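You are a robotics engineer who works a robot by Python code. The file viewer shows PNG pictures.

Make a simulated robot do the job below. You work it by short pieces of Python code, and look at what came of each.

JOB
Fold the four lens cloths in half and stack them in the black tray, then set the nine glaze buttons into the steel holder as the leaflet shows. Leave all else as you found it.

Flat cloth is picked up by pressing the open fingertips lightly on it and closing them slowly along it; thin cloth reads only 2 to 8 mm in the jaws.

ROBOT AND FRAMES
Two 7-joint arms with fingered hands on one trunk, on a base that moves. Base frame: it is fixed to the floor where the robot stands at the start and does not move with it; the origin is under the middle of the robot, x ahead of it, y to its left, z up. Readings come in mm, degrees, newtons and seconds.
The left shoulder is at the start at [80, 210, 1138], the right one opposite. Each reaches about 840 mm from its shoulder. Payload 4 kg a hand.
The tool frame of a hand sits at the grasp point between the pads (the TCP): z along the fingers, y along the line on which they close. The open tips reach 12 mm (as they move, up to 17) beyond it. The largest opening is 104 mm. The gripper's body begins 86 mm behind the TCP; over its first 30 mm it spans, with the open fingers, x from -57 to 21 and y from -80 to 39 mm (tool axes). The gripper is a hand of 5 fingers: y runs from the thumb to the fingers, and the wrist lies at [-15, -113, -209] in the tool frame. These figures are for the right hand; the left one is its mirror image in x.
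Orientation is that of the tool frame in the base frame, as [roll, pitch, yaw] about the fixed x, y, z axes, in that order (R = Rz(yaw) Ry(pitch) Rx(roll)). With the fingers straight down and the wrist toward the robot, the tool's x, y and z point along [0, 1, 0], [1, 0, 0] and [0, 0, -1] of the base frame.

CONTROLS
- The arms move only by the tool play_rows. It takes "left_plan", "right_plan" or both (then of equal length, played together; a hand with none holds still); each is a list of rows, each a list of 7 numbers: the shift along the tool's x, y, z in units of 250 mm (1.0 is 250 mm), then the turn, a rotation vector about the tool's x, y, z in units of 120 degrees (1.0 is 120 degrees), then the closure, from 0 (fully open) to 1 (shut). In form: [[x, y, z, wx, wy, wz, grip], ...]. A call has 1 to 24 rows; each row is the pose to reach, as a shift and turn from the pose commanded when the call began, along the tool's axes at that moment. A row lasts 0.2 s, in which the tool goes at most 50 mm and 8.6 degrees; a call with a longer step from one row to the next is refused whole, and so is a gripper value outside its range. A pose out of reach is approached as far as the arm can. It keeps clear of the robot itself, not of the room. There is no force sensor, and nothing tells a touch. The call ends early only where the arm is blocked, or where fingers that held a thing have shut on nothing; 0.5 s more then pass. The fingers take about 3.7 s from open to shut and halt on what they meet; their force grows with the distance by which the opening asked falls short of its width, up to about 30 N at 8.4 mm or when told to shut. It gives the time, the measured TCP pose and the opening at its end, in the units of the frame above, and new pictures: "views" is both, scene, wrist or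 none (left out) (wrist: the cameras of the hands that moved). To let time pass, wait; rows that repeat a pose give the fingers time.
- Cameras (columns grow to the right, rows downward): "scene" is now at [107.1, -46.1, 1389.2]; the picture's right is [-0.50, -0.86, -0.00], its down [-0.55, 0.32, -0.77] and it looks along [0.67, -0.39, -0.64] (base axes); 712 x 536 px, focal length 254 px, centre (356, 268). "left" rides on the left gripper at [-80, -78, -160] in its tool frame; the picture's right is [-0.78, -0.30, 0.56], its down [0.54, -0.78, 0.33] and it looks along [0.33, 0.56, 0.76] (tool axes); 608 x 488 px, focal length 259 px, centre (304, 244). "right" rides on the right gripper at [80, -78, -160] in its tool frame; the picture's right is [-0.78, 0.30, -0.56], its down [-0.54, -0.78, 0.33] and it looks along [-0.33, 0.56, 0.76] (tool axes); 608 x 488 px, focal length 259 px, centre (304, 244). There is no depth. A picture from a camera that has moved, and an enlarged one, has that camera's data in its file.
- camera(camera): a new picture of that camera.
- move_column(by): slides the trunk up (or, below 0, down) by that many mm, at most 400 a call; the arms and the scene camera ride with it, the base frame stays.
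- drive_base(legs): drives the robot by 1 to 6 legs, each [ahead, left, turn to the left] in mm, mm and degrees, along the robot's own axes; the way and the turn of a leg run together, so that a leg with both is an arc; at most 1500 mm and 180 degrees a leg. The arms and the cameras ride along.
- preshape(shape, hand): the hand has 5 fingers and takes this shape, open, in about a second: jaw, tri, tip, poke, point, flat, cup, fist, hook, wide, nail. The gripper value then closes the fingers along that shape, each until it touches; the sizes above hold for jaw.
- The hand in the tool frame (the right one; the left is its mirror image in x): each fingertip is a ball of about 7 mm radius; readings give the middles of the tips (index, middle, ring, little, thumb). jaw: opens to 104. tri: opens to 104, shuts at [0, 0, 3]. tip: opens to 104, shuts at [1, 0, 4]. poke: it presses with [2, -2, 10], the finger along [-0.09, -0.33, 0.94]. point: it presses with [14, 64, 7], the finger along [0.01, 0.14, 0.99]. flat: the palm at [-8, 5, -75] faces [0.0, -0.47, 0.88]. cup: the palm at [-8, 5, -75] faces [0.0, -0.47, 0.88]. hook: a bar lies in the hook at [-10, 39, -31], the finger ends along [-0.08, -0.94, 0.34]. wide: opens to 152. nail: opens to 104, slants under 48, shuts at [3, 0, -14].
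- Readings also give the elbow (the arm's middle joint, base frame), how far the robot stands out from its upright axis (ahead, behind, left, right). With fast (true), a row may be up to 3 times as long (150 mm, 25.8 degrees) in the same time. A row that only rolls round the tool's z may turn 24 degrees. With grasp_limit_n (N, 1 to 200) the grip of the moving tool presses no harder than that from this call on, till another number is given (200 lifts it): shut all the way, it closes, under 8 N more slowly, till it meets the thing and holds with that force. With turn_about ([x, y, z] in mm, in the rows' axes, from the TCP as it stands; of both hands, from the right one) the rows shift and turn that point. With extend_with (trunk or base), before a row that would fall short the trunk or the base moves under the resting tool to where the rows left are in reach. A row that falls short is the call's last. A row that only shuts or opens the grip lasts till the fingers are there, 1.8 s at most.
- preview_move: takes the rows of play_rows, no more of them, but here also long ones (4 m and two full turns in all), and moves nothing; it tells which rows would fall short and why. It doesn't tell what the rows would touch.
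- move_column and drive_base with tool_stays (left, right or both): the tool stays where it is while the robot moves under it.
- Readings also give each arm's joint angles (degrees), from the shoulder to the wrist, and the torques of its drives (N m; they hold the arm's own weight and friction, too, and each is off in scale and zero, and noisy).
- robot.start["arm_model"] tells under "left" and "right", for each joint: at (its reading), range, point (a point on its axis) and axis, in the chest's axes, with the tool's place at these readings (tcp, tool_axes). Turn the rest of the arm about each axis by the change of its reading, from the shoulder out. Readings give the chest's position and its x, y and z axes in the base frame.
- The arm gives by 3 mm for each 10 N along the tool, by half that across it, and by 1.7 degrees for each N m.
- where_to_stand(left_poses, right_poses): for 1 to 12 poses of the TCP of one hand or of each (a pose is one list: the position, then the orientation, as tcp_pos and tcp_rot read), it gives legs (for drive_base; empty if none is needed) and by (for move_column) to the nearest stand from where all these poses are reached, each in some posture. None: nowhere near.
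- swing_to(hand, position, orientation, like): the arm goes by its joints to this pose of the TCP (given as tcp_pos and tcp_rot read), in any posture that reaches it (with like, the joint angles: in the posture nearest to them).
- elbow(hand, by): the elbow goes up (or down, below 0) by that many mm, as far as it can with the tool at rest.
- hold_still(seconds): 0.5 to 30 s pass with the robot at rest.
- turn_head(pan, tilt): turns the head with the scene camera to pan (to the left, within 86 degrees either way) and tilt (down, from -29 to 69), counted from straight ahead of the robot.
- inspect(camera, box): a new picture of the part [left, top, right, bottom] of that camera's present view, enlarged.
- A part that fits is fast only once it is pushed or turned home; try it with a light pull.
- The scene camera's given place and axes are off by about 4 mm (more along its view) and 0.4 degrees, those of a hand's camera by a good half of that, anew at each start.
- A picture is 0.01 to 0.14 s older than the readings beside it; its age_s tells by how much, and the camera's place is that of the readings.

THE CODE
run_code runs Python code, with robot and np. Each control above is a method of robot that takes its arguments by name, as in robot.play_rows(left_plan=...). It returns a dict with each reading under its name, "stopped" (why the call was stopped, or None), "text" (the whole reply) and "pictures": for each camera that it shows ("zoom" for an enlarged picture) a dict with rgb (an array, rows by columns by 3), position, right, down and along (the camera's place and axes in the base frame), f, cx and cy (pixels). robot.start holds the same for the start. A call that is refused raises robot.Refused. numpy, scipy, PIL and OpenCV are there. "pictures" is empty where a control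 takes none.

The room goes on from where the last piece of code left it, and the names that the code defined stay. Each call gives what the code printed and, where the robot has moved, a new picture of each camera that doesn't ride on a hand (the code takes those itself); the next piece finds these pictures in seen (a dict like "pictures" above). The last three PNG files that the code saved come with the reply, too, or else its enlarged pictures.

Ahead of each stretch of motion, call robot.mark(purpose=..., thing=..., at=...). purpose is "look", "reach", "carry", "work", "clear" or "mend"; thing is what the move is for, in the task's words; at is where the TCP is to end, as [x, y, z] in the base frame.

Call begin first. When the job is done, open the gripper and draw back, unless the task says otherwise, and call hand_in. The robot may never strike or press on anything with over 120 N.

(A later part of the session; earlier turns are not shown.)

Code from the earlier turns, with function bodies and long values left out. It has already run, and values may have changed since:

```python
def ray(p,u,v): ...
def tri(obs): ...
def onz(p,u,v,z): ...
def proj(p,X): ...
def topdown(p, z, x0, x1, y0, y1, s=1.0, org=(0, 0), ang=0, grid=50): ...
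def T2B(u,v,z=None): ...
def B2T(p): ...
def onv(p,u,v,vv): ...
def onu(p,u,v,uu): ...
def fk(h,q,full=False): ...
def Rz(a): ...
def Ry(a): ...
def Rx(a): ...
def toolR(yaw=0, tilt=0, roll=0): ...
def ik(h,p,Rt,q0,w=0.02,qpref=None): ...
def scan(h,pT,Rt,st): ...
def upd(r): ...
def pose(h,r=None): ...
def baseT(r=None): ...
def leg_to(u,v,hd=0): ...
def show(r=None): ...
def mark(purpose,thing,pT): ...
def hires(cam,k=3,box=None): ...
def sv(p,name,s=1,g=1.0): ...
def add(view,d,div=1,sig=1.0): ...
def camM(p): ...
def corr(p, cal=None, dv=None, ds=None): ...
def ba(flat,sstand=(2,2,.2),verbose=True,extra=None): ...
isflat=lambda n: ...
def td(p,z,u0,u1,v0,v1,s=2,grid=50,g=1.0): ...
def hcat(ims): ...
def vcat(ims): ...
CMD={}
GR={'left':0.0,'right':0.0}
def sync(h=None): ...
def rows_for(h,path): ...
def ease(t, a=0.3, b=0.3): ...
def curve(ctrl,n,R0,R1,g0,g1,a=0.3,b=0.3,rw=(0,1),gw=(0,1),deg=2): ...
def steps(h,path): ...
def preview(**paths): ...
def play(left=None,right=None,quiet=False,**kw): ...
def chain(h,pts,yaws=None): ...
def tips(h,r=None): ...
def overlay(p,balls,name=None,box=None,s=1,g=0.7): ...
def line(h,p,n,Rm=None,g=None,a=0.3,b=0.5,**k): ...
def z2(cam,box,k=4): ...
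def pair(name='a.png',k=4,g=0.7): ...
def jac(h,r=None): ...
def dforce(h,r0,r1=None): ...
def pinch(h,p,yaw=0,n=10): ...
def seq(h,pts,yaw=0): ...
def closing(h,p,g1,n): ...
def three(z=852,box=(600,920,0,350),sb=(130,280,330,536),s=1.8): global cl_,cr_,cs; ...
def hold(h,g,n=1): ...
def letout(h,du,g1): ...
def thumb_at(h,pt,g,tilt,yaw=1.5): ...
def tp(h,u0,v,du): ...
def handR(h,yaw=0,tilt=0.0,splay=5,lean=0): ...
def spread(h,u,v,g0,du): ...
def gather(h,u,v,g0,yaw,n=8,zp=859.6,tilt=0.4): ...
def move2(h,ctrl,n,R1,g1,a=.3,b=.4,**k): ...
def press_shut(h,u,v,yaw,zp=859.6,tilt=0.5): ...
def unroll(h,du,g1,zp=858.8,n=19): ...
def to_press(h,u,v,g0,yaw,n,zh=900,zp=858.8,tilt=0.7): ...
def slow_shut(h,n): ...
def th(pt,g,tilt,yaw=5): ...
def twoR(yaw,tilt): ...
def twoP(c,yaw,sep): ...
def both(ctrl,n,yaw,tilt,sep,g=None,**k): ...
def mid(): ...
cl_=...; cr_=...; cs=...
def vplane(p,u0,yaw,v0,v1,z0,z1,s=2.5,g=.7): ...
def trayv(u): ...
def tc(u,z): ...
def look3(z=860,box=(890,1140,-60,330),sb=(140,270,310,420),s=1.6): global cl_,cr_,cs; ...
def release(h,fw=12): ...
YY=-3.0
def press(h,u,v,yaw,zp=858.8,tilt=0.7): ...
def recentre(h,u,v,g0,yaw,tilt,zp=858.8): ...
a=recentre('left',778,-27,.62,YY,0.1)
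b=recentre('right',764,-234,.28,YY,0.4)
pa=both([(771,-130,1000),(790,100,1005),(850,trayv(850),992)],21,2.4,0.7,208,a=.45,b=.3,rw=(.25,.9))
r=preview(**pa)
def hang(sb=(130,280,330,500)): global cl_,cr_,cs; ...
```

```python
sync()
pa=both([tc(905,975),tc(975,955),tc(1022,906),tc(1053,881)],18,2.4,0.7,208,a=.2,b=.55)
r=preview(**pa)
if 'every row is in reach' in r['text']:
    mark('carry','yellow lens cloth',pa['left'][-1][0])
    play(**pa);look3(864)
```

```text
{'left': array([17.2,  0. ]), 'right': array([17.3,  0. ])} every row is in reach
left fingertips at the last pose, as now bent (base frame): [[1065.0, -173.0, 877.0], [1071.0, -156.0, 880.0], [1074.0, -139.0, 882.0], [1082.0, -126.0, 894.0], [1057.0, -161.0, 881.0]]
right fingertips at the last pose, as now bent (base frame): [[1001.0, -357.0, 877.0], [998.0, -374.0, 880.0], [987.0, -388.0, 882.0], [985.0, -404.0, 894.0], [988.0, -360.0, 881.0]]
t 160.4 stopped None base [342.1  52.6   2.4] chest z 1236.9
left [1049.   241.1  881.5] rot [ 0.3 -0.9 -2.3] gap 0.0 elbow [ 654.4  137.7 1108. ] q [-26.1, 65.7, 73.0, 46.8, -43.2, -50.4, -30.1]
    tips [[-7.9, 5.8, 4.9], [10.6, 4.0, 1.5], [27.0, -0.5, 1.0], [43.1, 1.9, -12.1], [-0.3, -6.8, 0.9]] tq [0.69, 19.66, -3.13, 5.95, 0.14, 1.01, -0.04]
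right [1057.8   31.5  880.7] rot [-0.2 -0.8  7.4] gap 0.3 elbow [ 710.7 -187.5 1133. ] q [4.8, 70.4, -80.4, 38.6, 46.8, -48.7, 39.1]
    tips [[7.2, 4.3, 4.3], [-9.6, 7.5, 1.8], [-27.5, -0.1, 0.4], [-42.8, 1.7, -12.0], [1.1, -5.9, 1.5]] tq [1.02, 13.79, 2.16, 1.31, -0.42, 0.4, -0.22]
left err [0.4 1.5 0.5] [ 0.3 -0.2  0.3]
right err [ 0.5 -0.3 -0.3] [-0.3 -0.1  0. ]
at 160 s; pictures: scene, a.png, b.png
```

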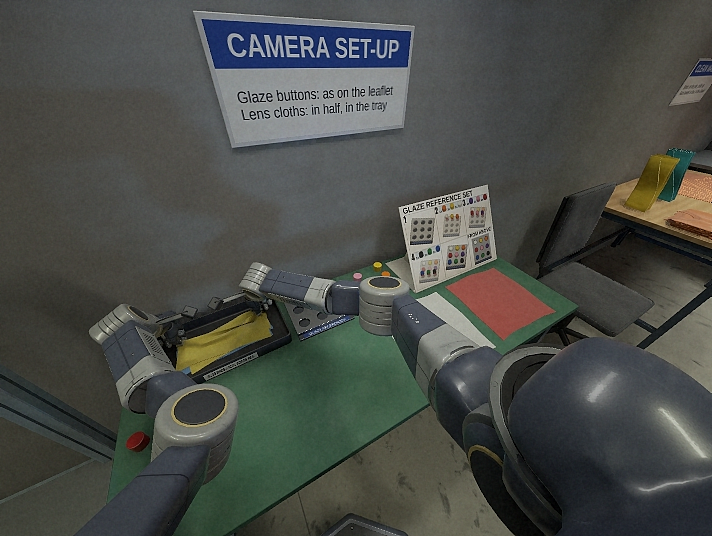

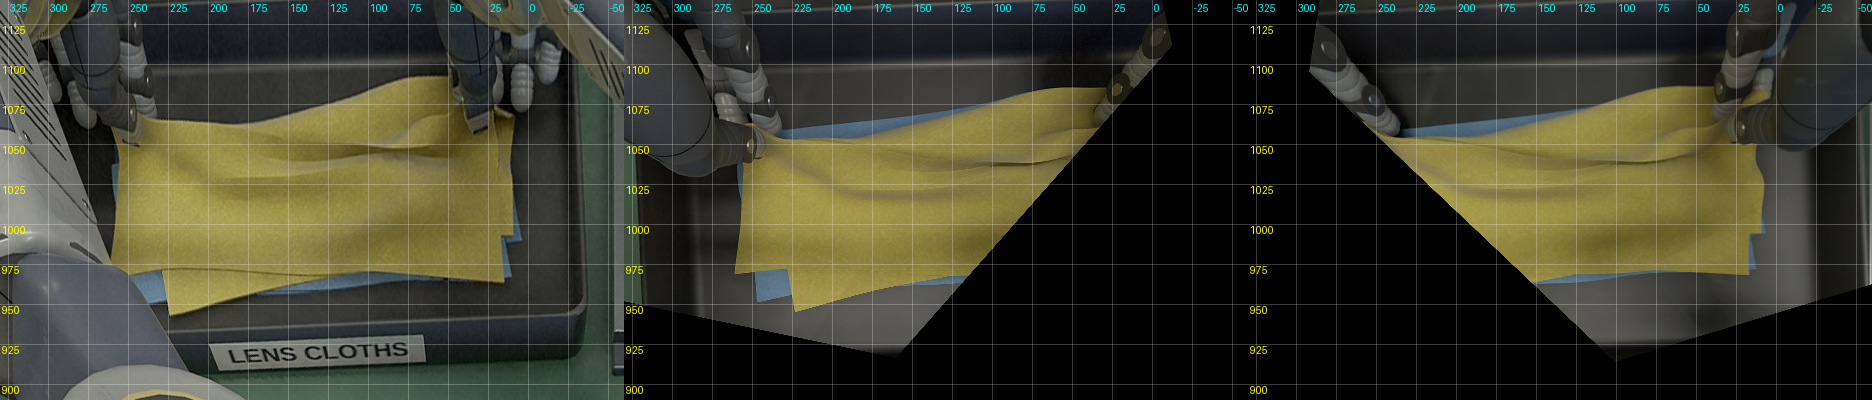

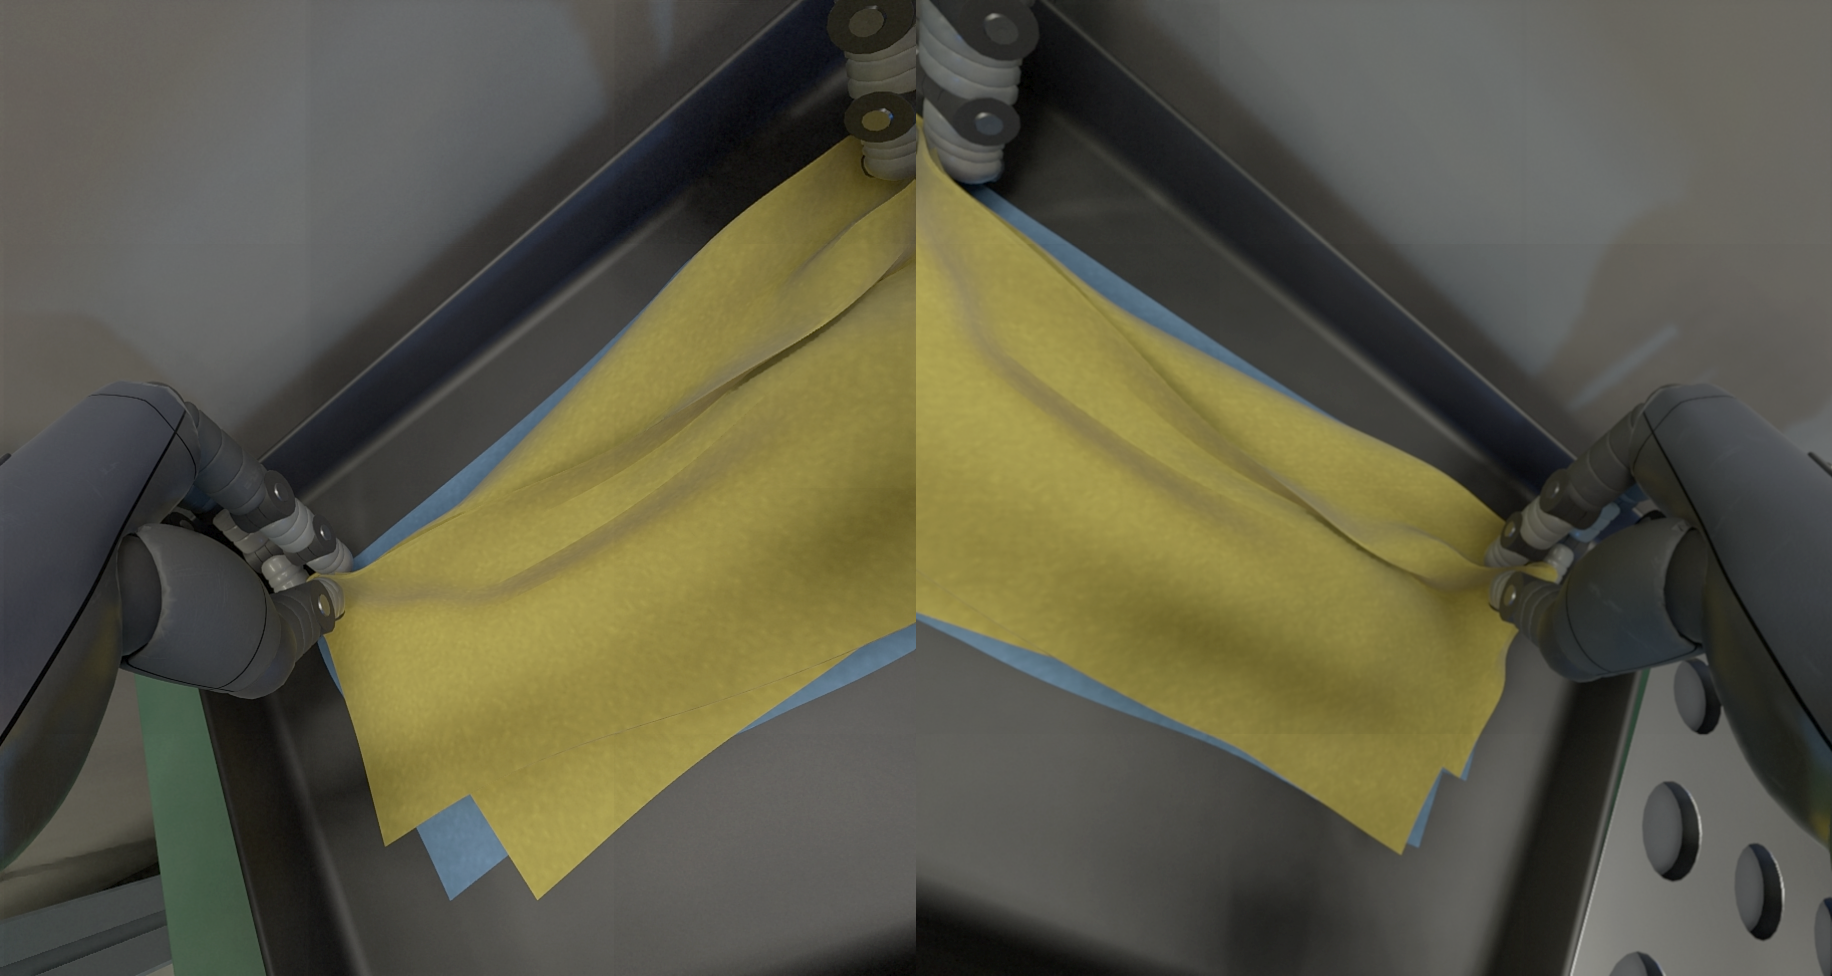

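```python
a=hires('left',5,(290,270,460,470));b=hires('right',5,(190,230,340,440));c=hires('scene',6,(165,300,285,385))
hcat([overlay(a,[],g=.9),overlay(b,[],g=.9)]).save('a.png');sv(c,'b.png',2,g=.8)
```

```text
at 160 s; pictures: a.png, b.png
```

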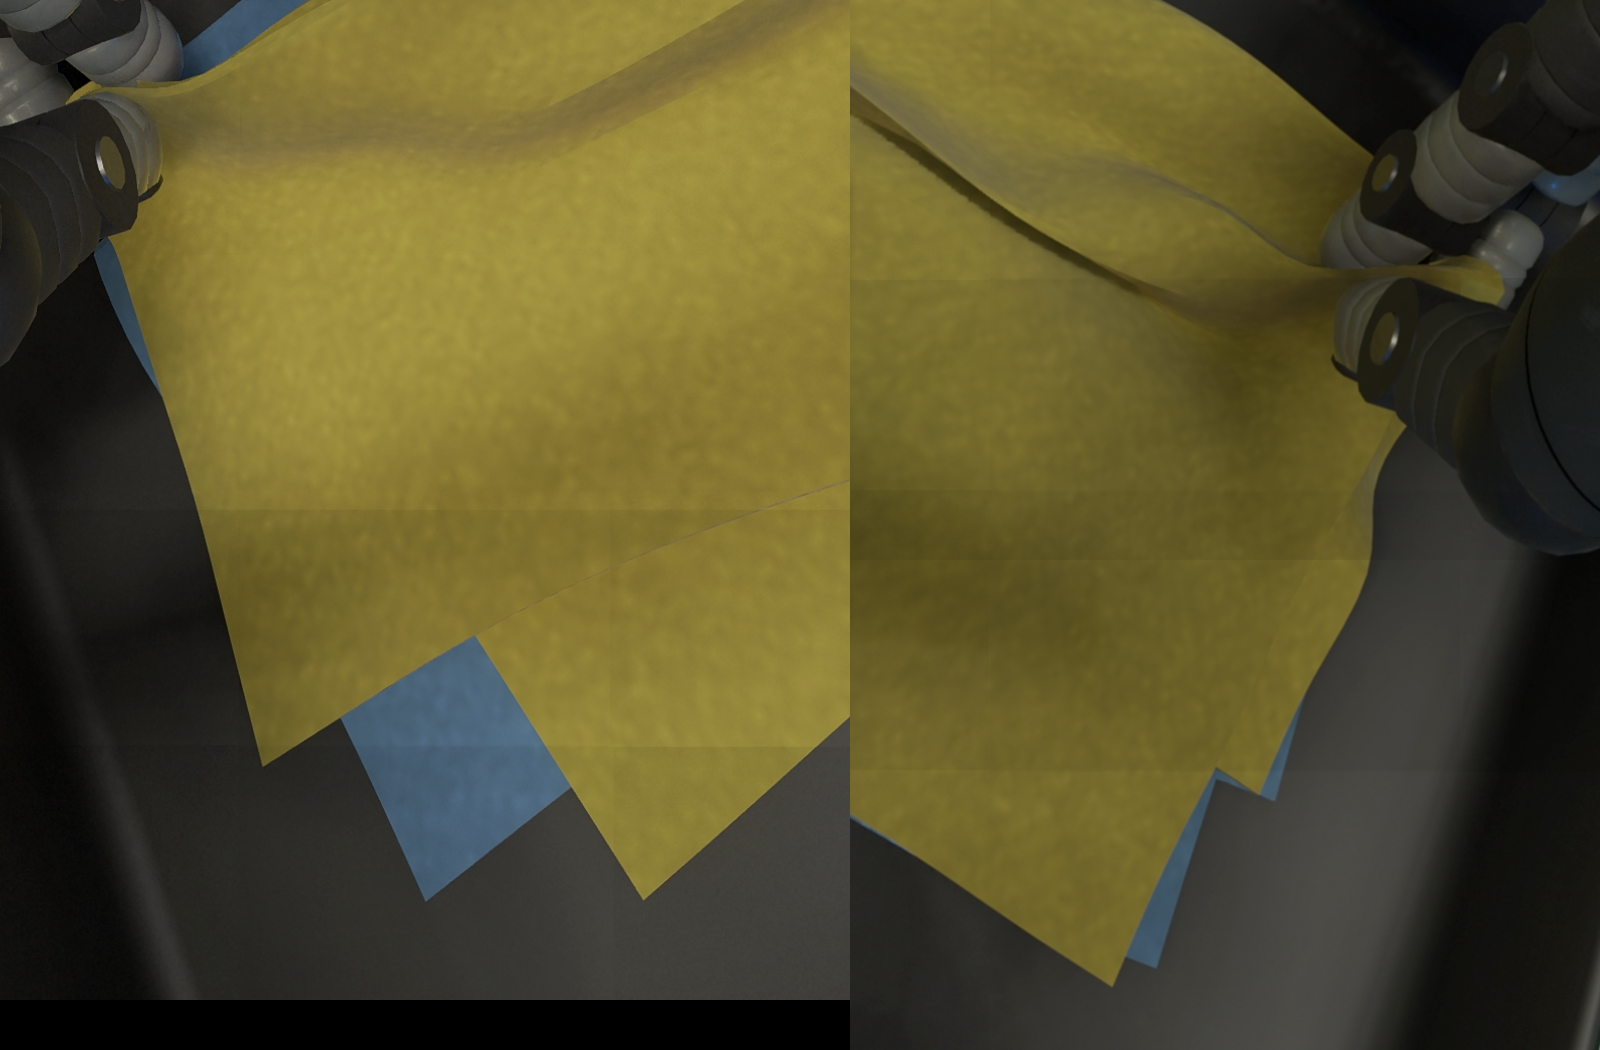

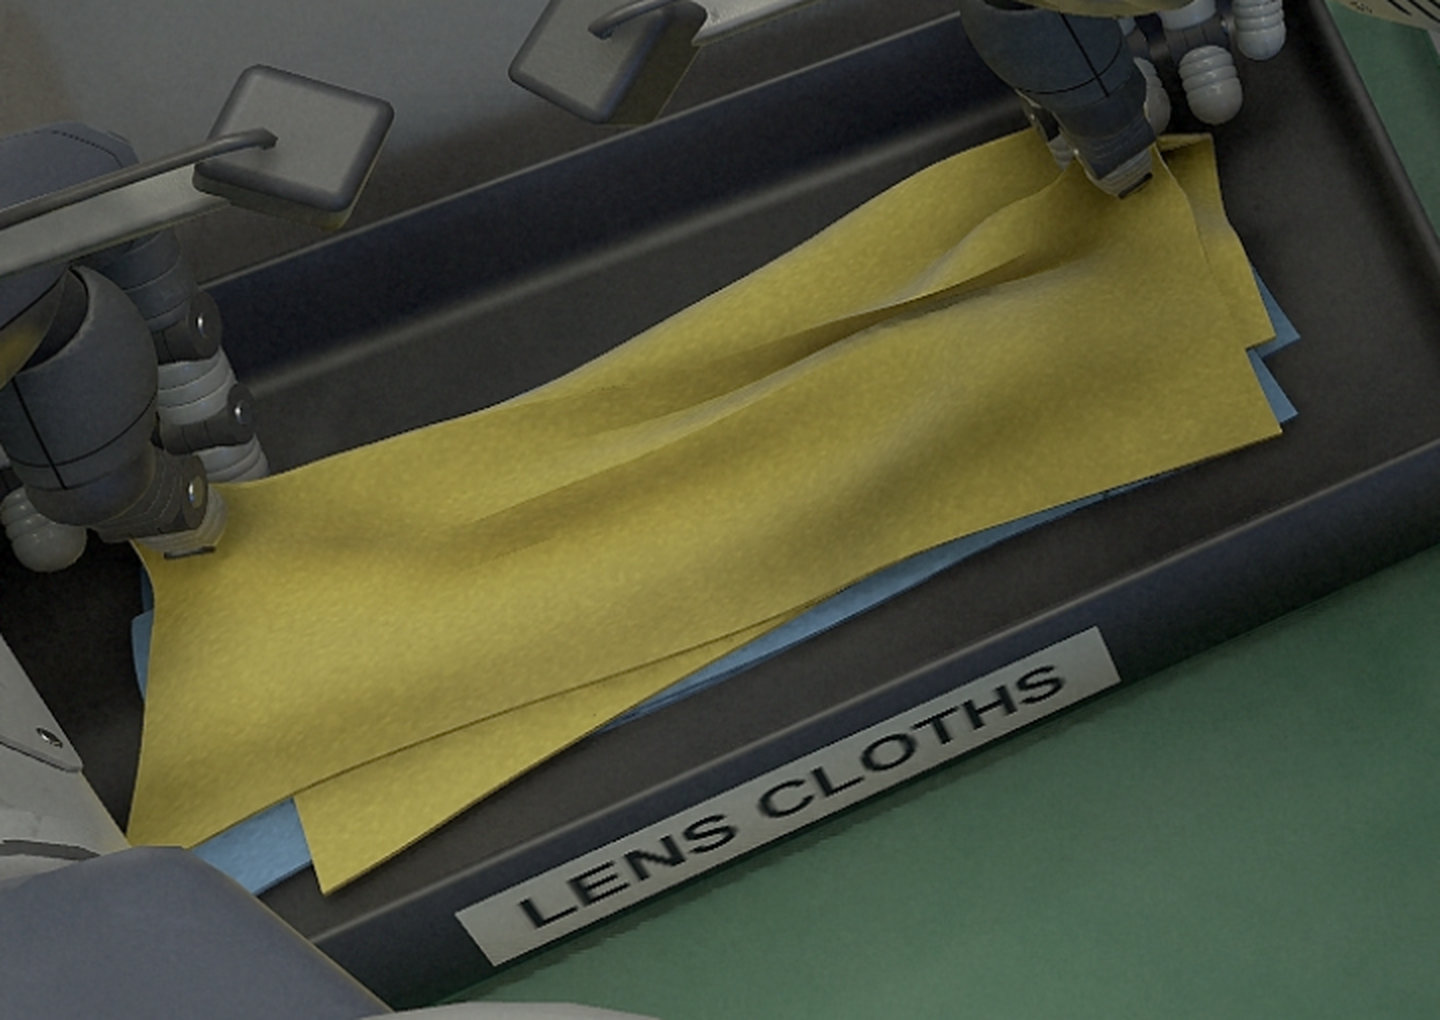

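```python
def release_drag(h,back,dz):
    p,Rm=CMD[h];d=Rz(2.4)@[1,0,0]
    return [(p+d*a*back+[0,0,z],Rm,g) for a,z,g in [(0,dz*.6,.95),(0,dz,.89),(-.4,dz,.83),(-.8,dz,.78),(-1,dz,.76),(-1,dz+7,.75),(-.8,22,.73),(-.8,45,.7)]]
a=release_drag('left',6,-6);b=release('right')
ea=np.array([985,225,965.]);eb=np.array([990,5,965.])
a+=curve([a[-1][0],a[-1][0]+[-10,-3,30],ea],5,a[-1][1],a[-1][1],.7,.5,0,.4);b+=curve([b[-1][0],b[-1][0]+[-10,-3,30],eb],5,b[-1][1],b[-1][1],.7,.5,0,.4)
r=preview(left=a,right=b)
if 'every row is in reach' in r['text']:
    mark('clear','yellow lens cloth',ea)
    play(left=a,right=b);look3(864)
```

```text
{'left': array([23.,  0.]), 'right': array([22.2,  0. ])} every row is in reach
left fingertips at the last pose, as now bent (base frame): [[1000.0, -164.0, 961.0], [1006.0, -146.0, 964.0], [1009.0, -130.0, 966.0], [1018.0, -116.0, 978.0], [992.0, -152.0, 964.0]]
right fingertips at the last pose, as now bent (base frame): [[928.0, -356.0, 961.0], [927.0, -373.0, 964.0], [915.0, -388.0, 966.0], [913.0, -404.0, 978.0], [916.0, -359.0, 965.0]]
t 164.0 stopped None base [342.1  52.6   2.4] chest z 1238.3
left [984.5 225.2 965.3] rot [ 0.4 -0.9 -2.3] gap 50.7 elbow [ 619.2   77.5 1123. ] q [-40.7, 68.4, 74.1, 74.1, -43.5, -66.3, -36.0]
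    tips [[-6.8, 33.2, 3.4], [10.7, 33.0, 3.5], [26.6, 33.9, 0.0], [42.9, 35.6, -12.1], [-0.3, -33.6, 3.1]] tq [0.23, 17.08, -4.18, 3.96, 0.64, 0.81, 0.09]
right [990.3   4.3 966.2] rot [-0.2 -0.8  7.3] gap 51.4 elbow [ 697.6 -268.1 1159. ] q [21.3, 75.1, -82.4, 71.1, 45.5, -65.5, 49.0]
    tips [[5.2, 33.4, 4.4], [-10.9, 33.5, 4.0], [-28.2, 33.2, 0.1], [-43.8, 36.0, -11.8], [0.4, -33.4, 3.0]] tq [-0.14, 12.47, 3.97, 1.85, -0.36, 0.44, -0.17]
left err [-0.5  0.2  0.3] [ 0.4 -0.2  0.3]
right err [ 0.3 -0.7  1.2] [-0.3 -0.1 -0.1]
at 164 s; pictures: scene, a.png, b.png
```

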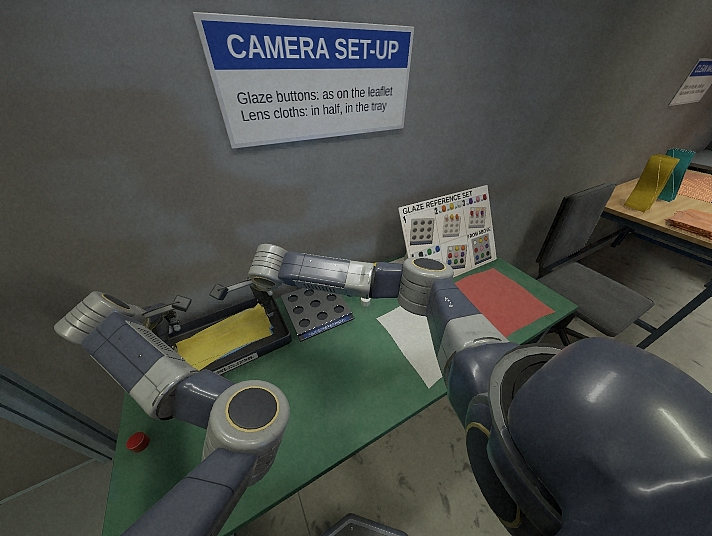

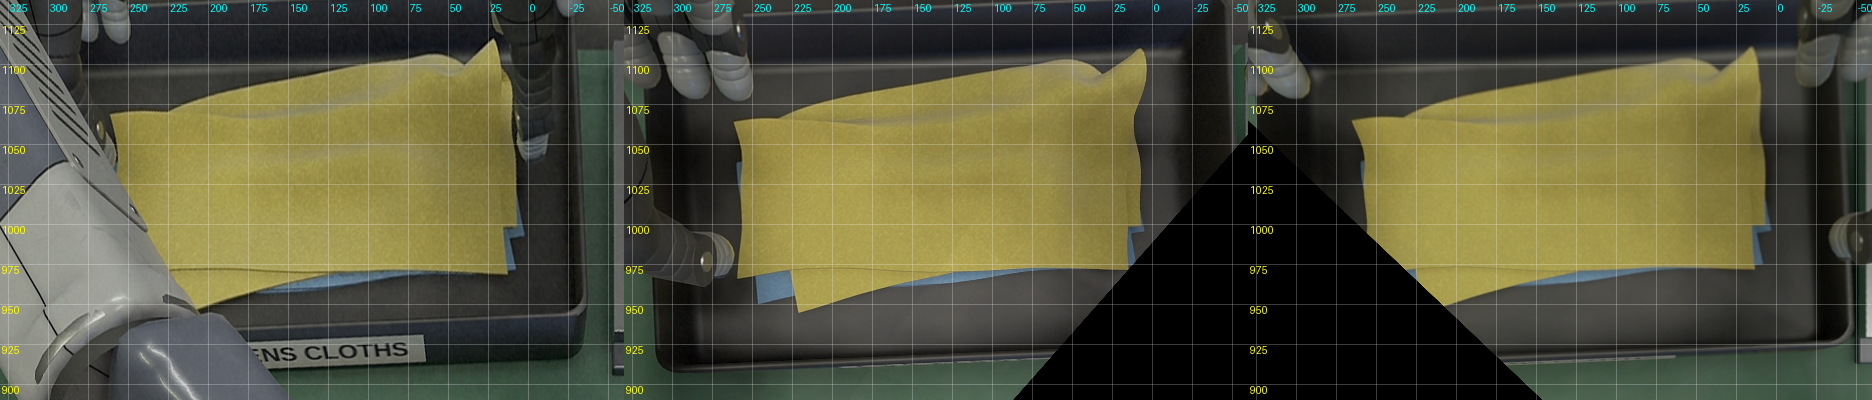

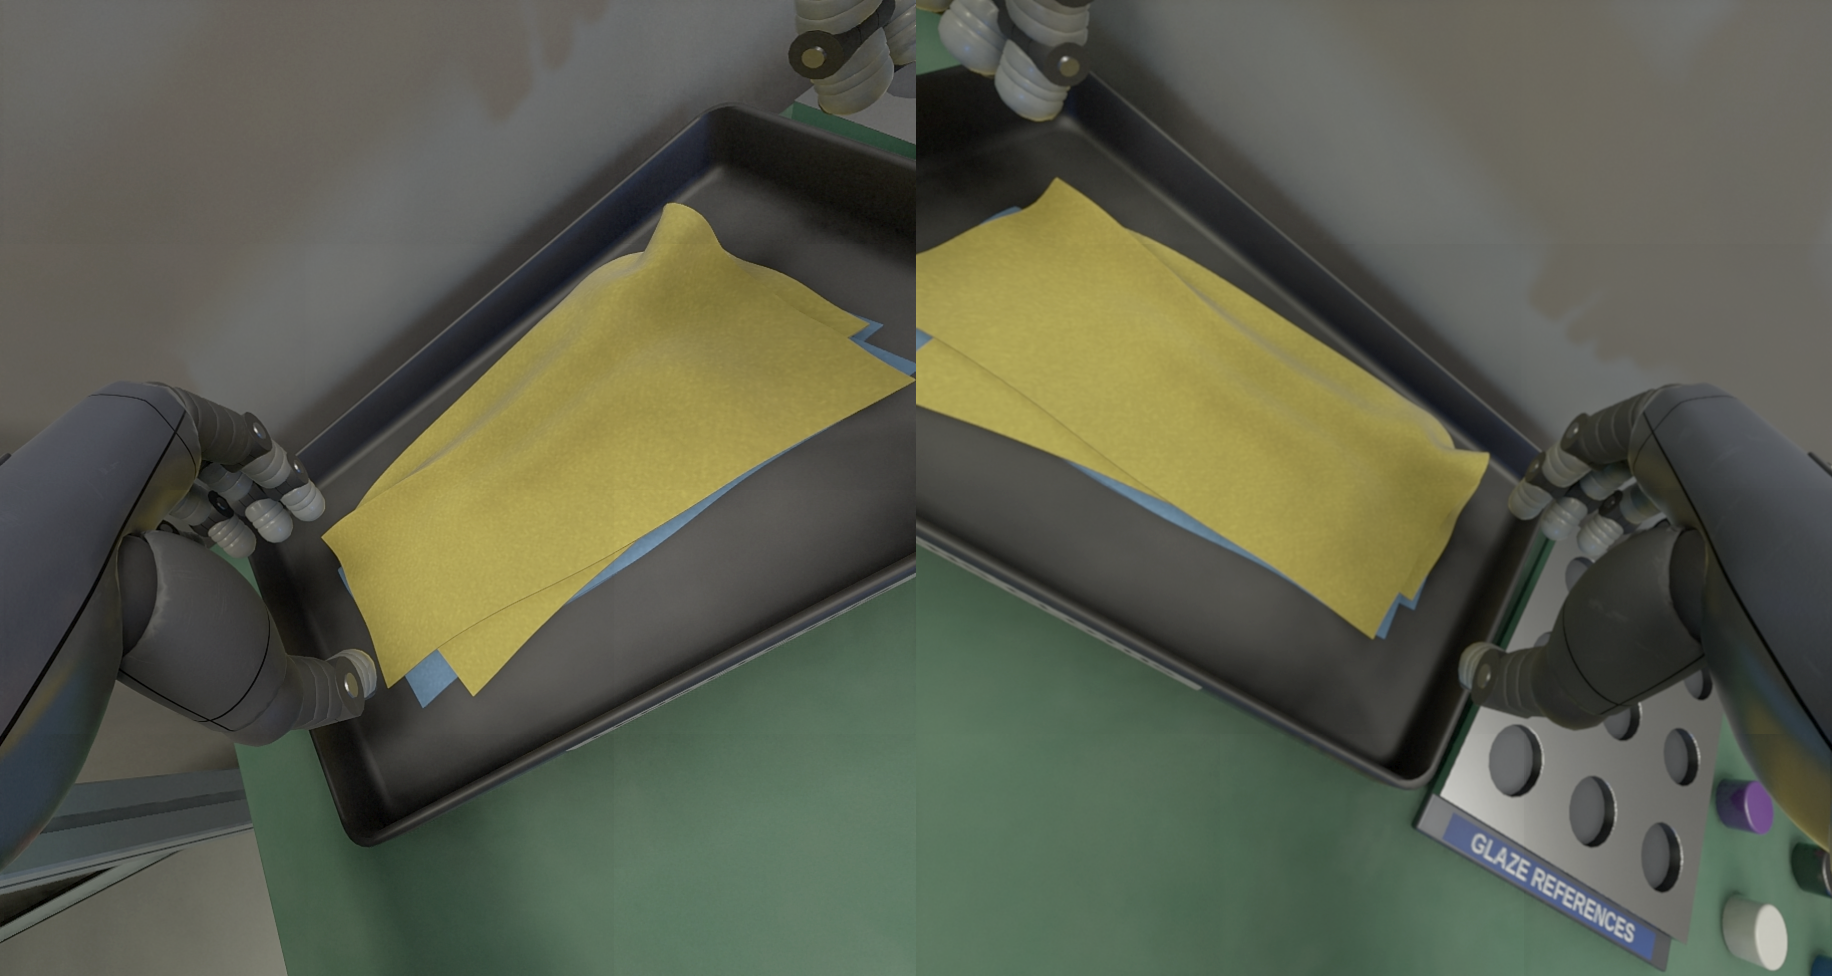

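```python
ql,qr,qs=corr(cl_),corr(cr_),corr(cs)
print('fold tip R',*tri([(ql,972,204),(qr,573,453)]))
print('fold tip L',*tri([(ql,622,538),(qr,141,178)]))
print('top corner R',*tri([(ql,1215,379),(qr,459,638)]))
sync()
h='left';Rm=toolR(-38,14,0)
def thm(pt,g=.5): return (np.array(pt,float)-Rm@[0,-(7+52*(1-g)),3.0],Rm,g)
e=thm((956,211,880))
pth=curve([CMD[h][0],e[0]+[0,0,45],e[0]],9,CMD[h][1],Rm,.5,.5,.3,.4,rw=(0,.8))
pth+=[thm((956,211,z)) for z in (871,865,862)]+[thm((956+2*f,211+35*f,862)) for f in (.1,.3,.55,.8,1)]+[thm((958,246,z)) for z in (868,880,900,925)]
r=preview(left=pth)
if 'every row is in reach' in r['text']:
    mark('mend','yellow lens cloth',pth[-5][0])
    play(left=pth);look3(862)
```

```text
fold tip R [1085.5   22.4  893.8] [1.1, 1.1]
fold tip L [1056.6  256.4  875.7] [0.6, 0.6]
top corner R [974.5  11.5 857.5] [0.4, 0.4]
{'left': array([25. ,  6.3])} every row is in reach
left fingertips at the last pose, as now bent (base frame): [[1009.0, -184.0, 940.0], [1023.0, -175.0, 940.0], [1037.0, -167.0, 944.0], [1050.0, -158.0, 956.0], [981.0, -124.0, 925.0]]
t 168.6 stopped None base [342.1  52.6   2.4] chest z 1238.0
left [982.8 227.2 936.5] rot [ -4.7 -13.6 -37.8] gap 52.9 elbow [ 643.7  132.4 1095. ] q [-28.1, 62.5, 77.0, 69.6, -9.3, -81.6, -81.4]
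    tips [[-6.8, 33.2, 3.4], [10.7, 33.0, 3.5], [26.6, 33.9, 0.0], [42.9, 35.6, -12.1], [-0.4, -34.4, 2.9]] tq [0.46, 18.11, -3.43, 3.9, 1.28, 0.2, 0.12]
right [989.7   5.1 966.3] rot [-0.2 -0.8  7.3] gap 51.4 elbow [ 697.6 -268.1 1159. ] q [21.3, 75.1, -82.4, 71.2, 45.5, -65.6, 49.1]
    tips [[5.2, 33.4, 4.4], [-10.9, 33.5, 4.0], [-28.2, 33.2, 0.1], [-43.8, 36.0, -11.8], [0.4, -33.4, 3.0]] tq [-0.19, 11.75, 3.53, 1.97, -0.47, 0.5, -0.12]
left err [0.2 0.5 0.6] [-0.1 -0.1 -0. ]
at 169 s; pictures: scene, a.png, b.png
```

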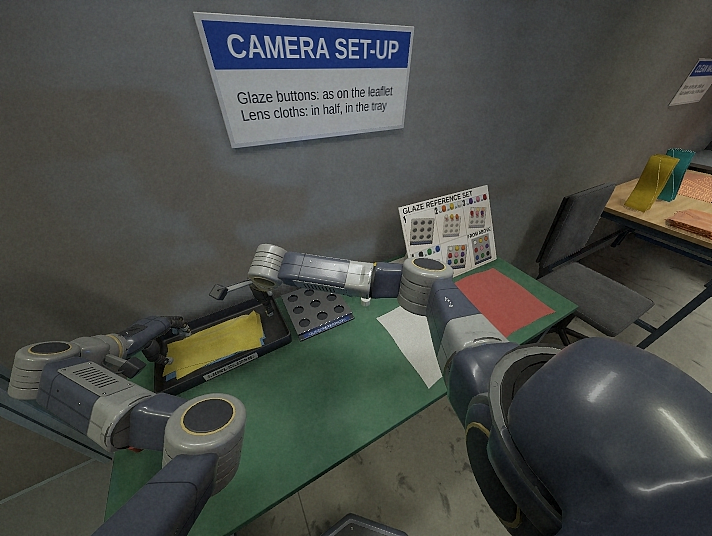

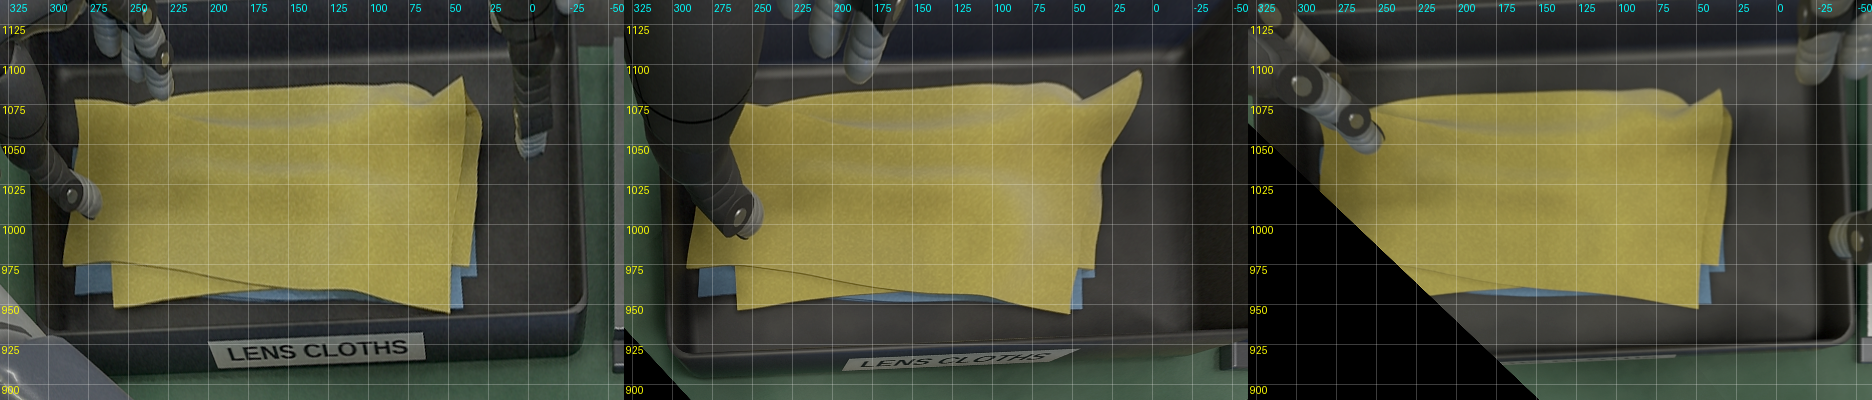

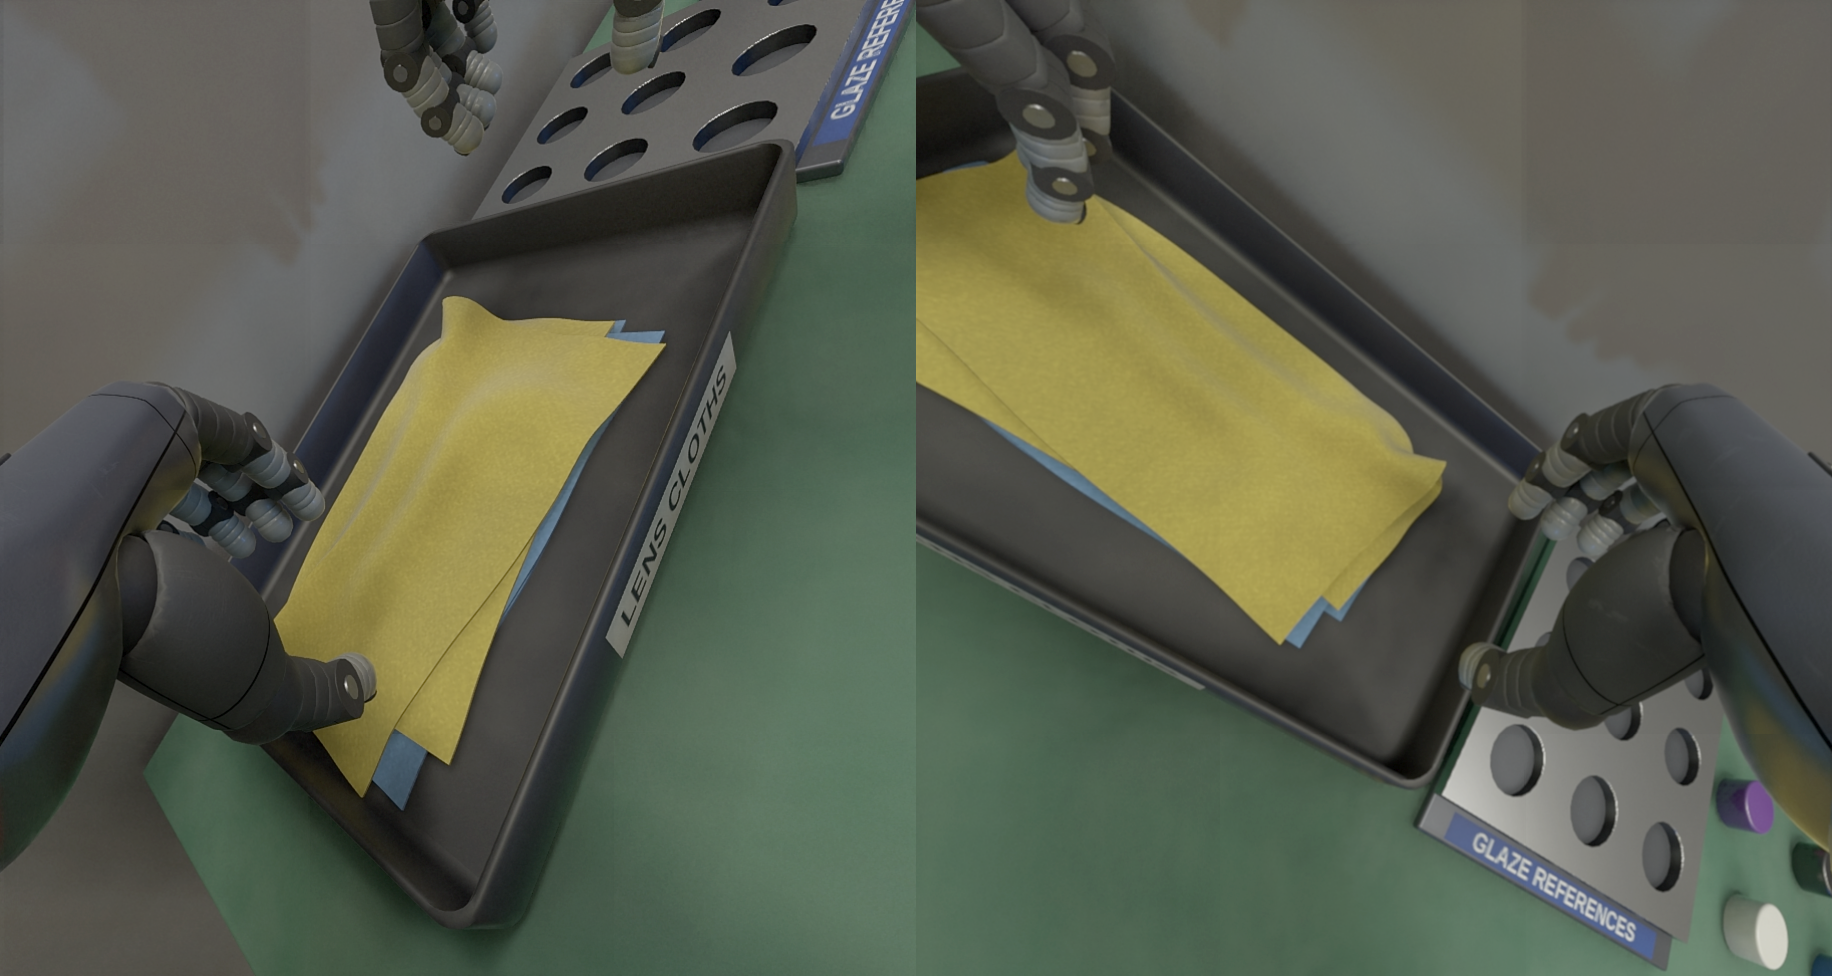

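```python
sync()
e=thm((951,250,880))
a=curve([CMD['left'][0],e[0]+[0,0,25],e[0]],9,CMD['left'][1],Rm,.5,.5,.3,.4)
a+=[thm((951,250,z)) for z in (871,865,861.5)]+[thm((951,250,861.5))]*6+[thm((951,250,z)) for z in (868,880,900,925)]
Rr=toolR(10,-12,0)
def fin(pt,g=.7): return (np.array(pt,float)-Rr@[-3,(7+52*(1-g)),4.0],Rr,g)
e=fin((1000,72,884))
b=curve([CMD['right'][0],e[0]+[0,0,50],e[0]],9,CMD['right'][1],Rr,.5,.7,.3,.4,rw=(0,.8),gw=(0,.7))
b+=[fin((1000,72,z)) for z in (873,866,862.5)]+[fin((1000+14*f,72-33*f,862.5)) for f in (.03,.15,.35,.6,.85,1)]+[fin((1014,39,z)) for z in (869,882,905,935)]
r=preview(left=a,right=b)
if 'every row is in reach' in r['text']:
    mark('mend','yellow lens cloth',b[-5][0])
    play(left=a,right=b);look3(860)
```

```text
{'left': array([25.,  0.]), 'right': array([30. ,  2.2])} every row is in reach
left fingertips at the last pose, as now bent (base frame): [[1003.0, -178.0, 940.0], [1018.0, -169.0, 940.0], [1032.0, -161.0, 944.0], [1045.0, -152.0, 956.0], [975.0, -118.0, 924.0]]
right fingertips at the last pose, as now bent (base frame): [[968.0, -332.0, 932.0], [965.0, -349.0, 932.0], [963.0, -366.0, 936.0], [965.0, -381.0, 947.0], [903.0, -325.0, 947.0]]
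t 173.6 stopped None base [342.1  52.5   2.4] chest z 1238.0
left [975.6 231.4 935.3] rot [ -4.8 -13.5 -37.8] gap 52.0 elbow [ 640.9  131.3 1093. ] q [-28.6, 61.9, 77.5, 71.5, -8.9, -83.0, -82.0]
    tips [[-6.8, 33.2, 3.4], [10.7, 33.0, 3.5], [26.6, 33.9, 0.0], [42.9, 35.6, -12.1], [-0.6, -33.9, 2.9]] tq [0.32, 17.78, -3.55, 4.08, 1.41, 0.26, 0.08]
right [993.2  38.4 943. ] rot [-0.9 12.   9.9] gap 31.0 elbow [ 717.7 -205.2 1164. ] q [8.5, 76.6, -77.9, 50.5, 57.8, -69.6, 35.4]
    tips [[5.8, 22.3, 3.9], [-11.0, 22.3, 4.2], [-28.0, 22.4, -0.7], [-42.3, 25.3, -11.5], [-0.2, -24.2, 2.9]] tq [-0.31, 13.84, 2.76, 1.9, -0.1, 0.43, -0.11]
left err [-0.1  0.7 -0.6] [-0.1 -0.   0. ]
right err [ 0.6  0.2 -0.6] [ 0.1  0.  -0.1]
at 174 s; pictures: scene, a.png, b.png
```

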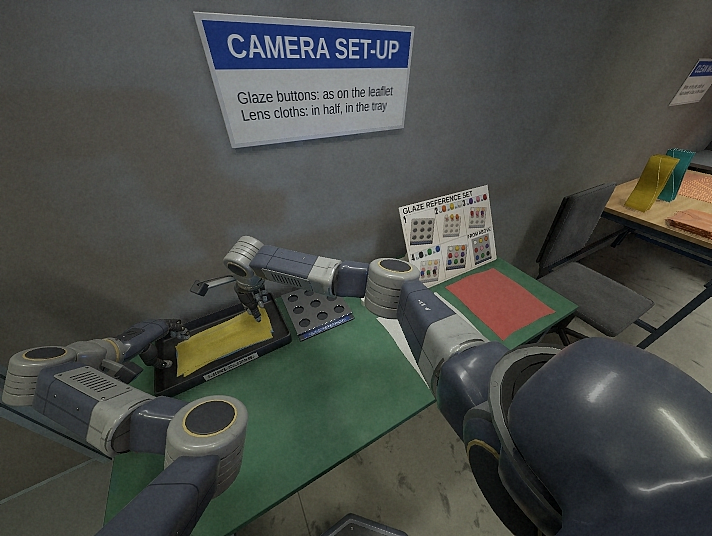

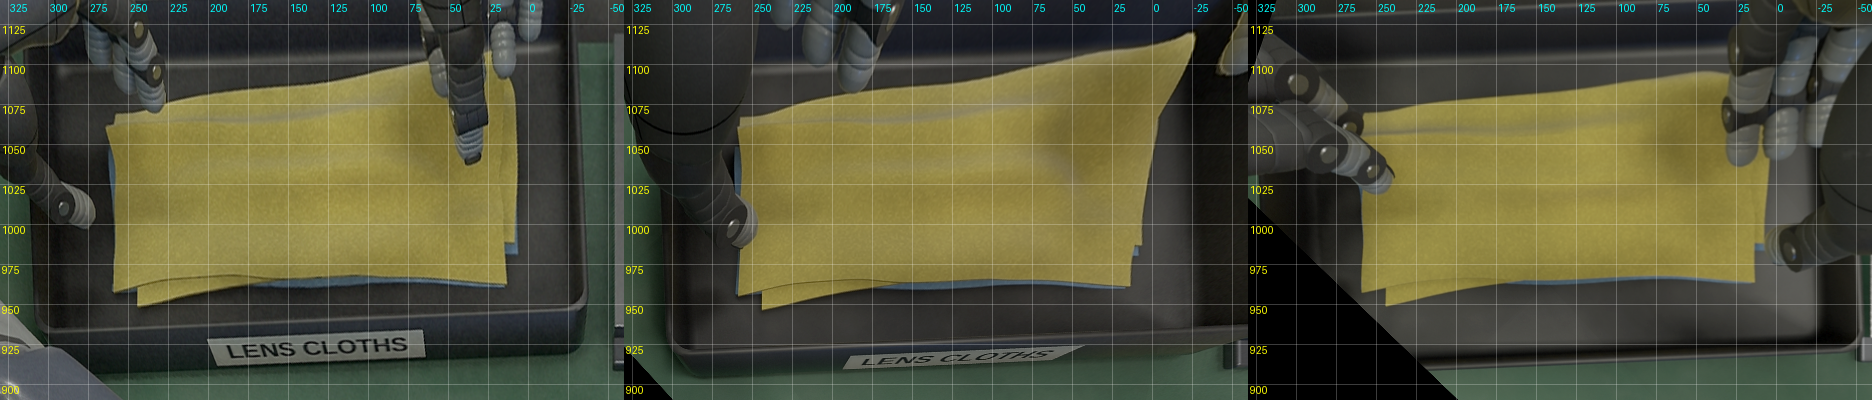

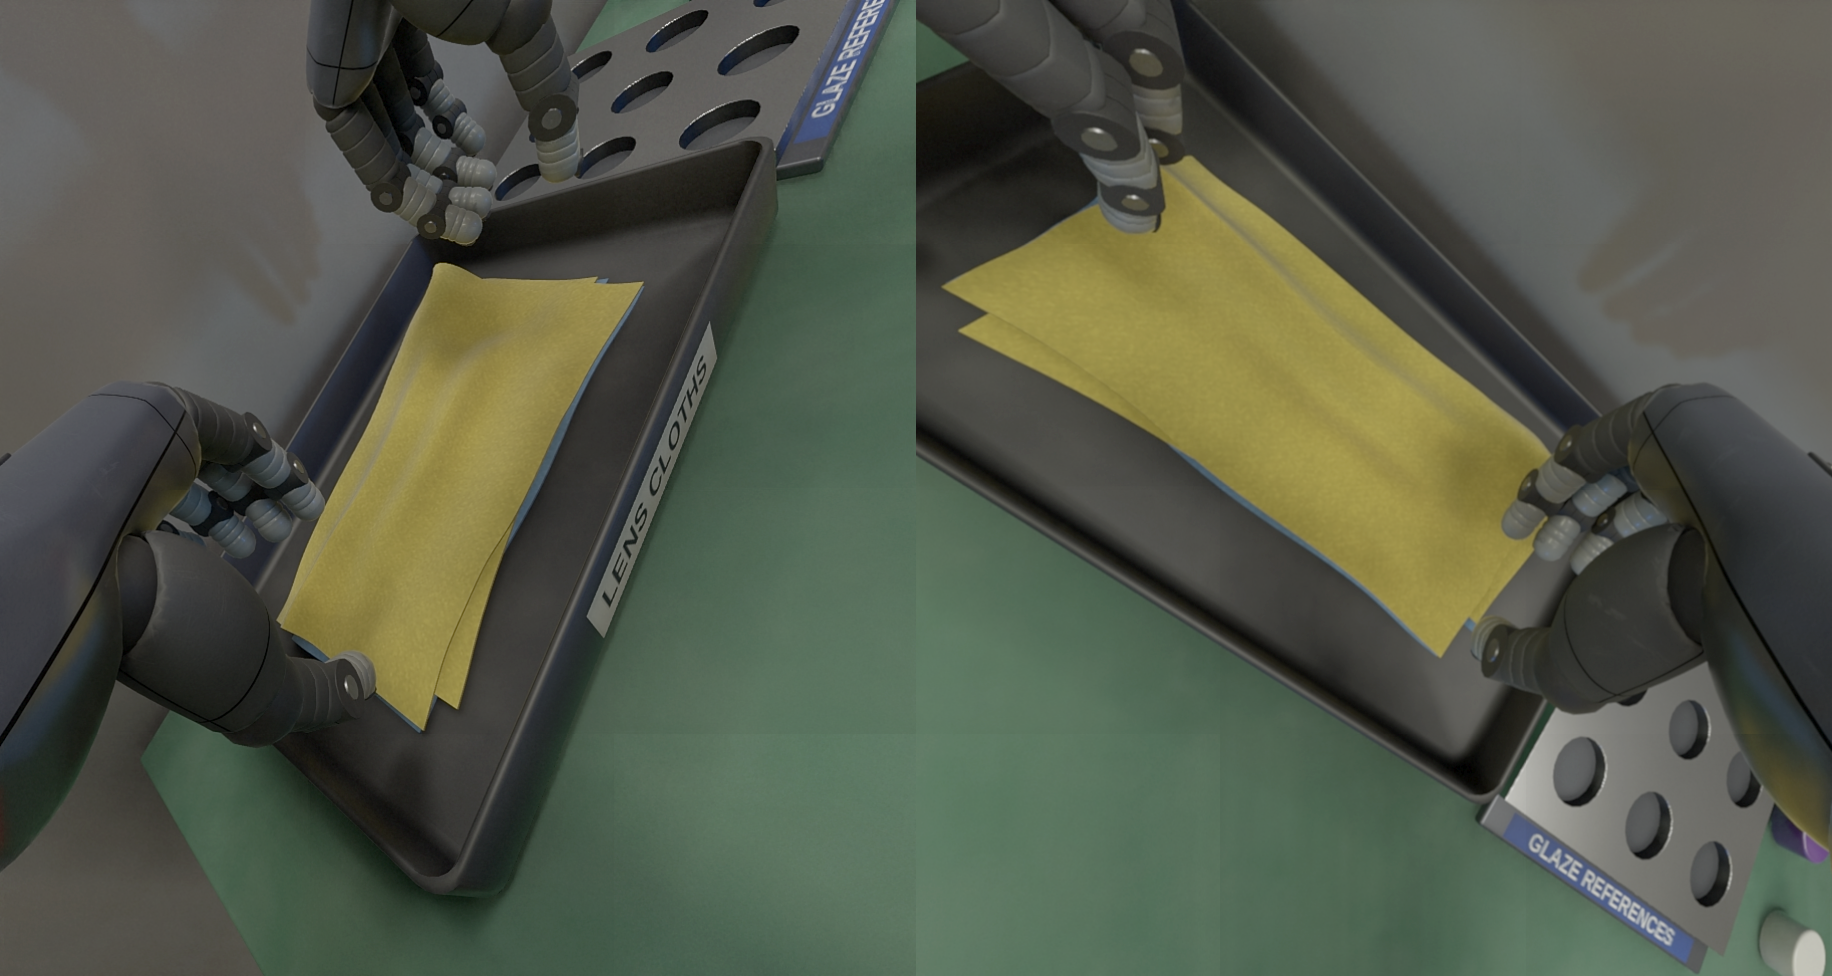

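```python
sync()
def handR(h,yaw=0,tilt=0.0,splay=6,lean=0):
    s=1 if h=='left' else -1
    return toolR(yaw-s*splay,tilt,-s*lean)
b0=baseT();VB=-300
cv=b0[1]+(-417-VB)
pa=both([(930,110,985),(775,cv+20,985),(760,cv,945)],13,0.3,-0.2,201,g=.27,a=.25,b=.35,gw=(0,.7),rw=(0,.8))
print([round(float(np.linalg.norm(a[0]-b[0]))) for a,b in zip(pa['left'],pa['right'])])
r=preview(**pa)
if 'every row is in reach' in r['text']:
    mark('reach','white lens cloth',(758,-317,880))
    play(**pa,quiet=True)
    lg=leg_to(340,VB,b0[2]);print(lg)
    r=upd(robot.drive_base(legs=[lg]));show();sync()
    three(box=(590,920,-590,-250),sb=(230,300,450,500))
```

```text
[194, 195, 196, 196, 197, 198, 199, 199, 200, 200, 201, 201, 201]
{'left': array([29.9,  4. ]), 'right': array([31.4,  1.4])} every row is in reach
left fingertips at the last pose, as now bent (base frame): [[745.0, -268.0, 942.0], [753.0, -253.0, 942.0], [761.0, -239.0, 945.0], [771.0, -226.0, 957.0], [688.0, -232.0, 943.0]]
right fingertips at the last pose, as now bent (base frame): [[669.0, -436.0, 942.0], [665.0, -452.0, 942.0], [660.0, -469.0, 946.0], [659.0, -483.0, 958.0], [622.0, -429.0, 943.0]]
[-16.85291172871747, -352.21812211689695, 0.0]
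t 178.3 stopped stopped in leg 1: the robot was blocked (the scanner: something stands in the base's way); the commanded pose is now the measured one base [342.1  52.5   2.4] chest z 1237.4
left [758.7  35.6 946.1] rot [ 0.   0.3 -5.9] gap 75.1 elbow [ 360.5   16.4 1078. ] q [-100.0, 58.1, 85.5, 108.5, -52.7, -67.4, -12.5]
    tips [[-5.7, 44.0, 4.0], [11.1, 45.0, 4.0], [27.0, 45.3, -0.3], [42.1, 45.7, -14.0], [1.0, -45.1, 3.0]] tq [0.28, 11.22, -3.9, 4.55, 0.29, 0.93, 0.09]
right [ 759.9 -166.4  946.3] rot [-0.1  0.4  6.4] gap 76.6 elbow [ 466.3 -427.9 1119. ] q [80.7, 65.9, -101.1, 126.4, 38.4, -69.1, 46.0]
    tips [[5.7, 45.0, 3.4], [-10.4, 45.2, 3.9], [-27.4, 44.6, -0.6], [-42.6, 46.4, -13.5], [0.0, -45.9, 2.8]] tq [-0.14, 6.03, 2.94, 2.79, -0.39, 0.55, -0.12]
at 178 s; pictures: scene, a.png, b.png
```

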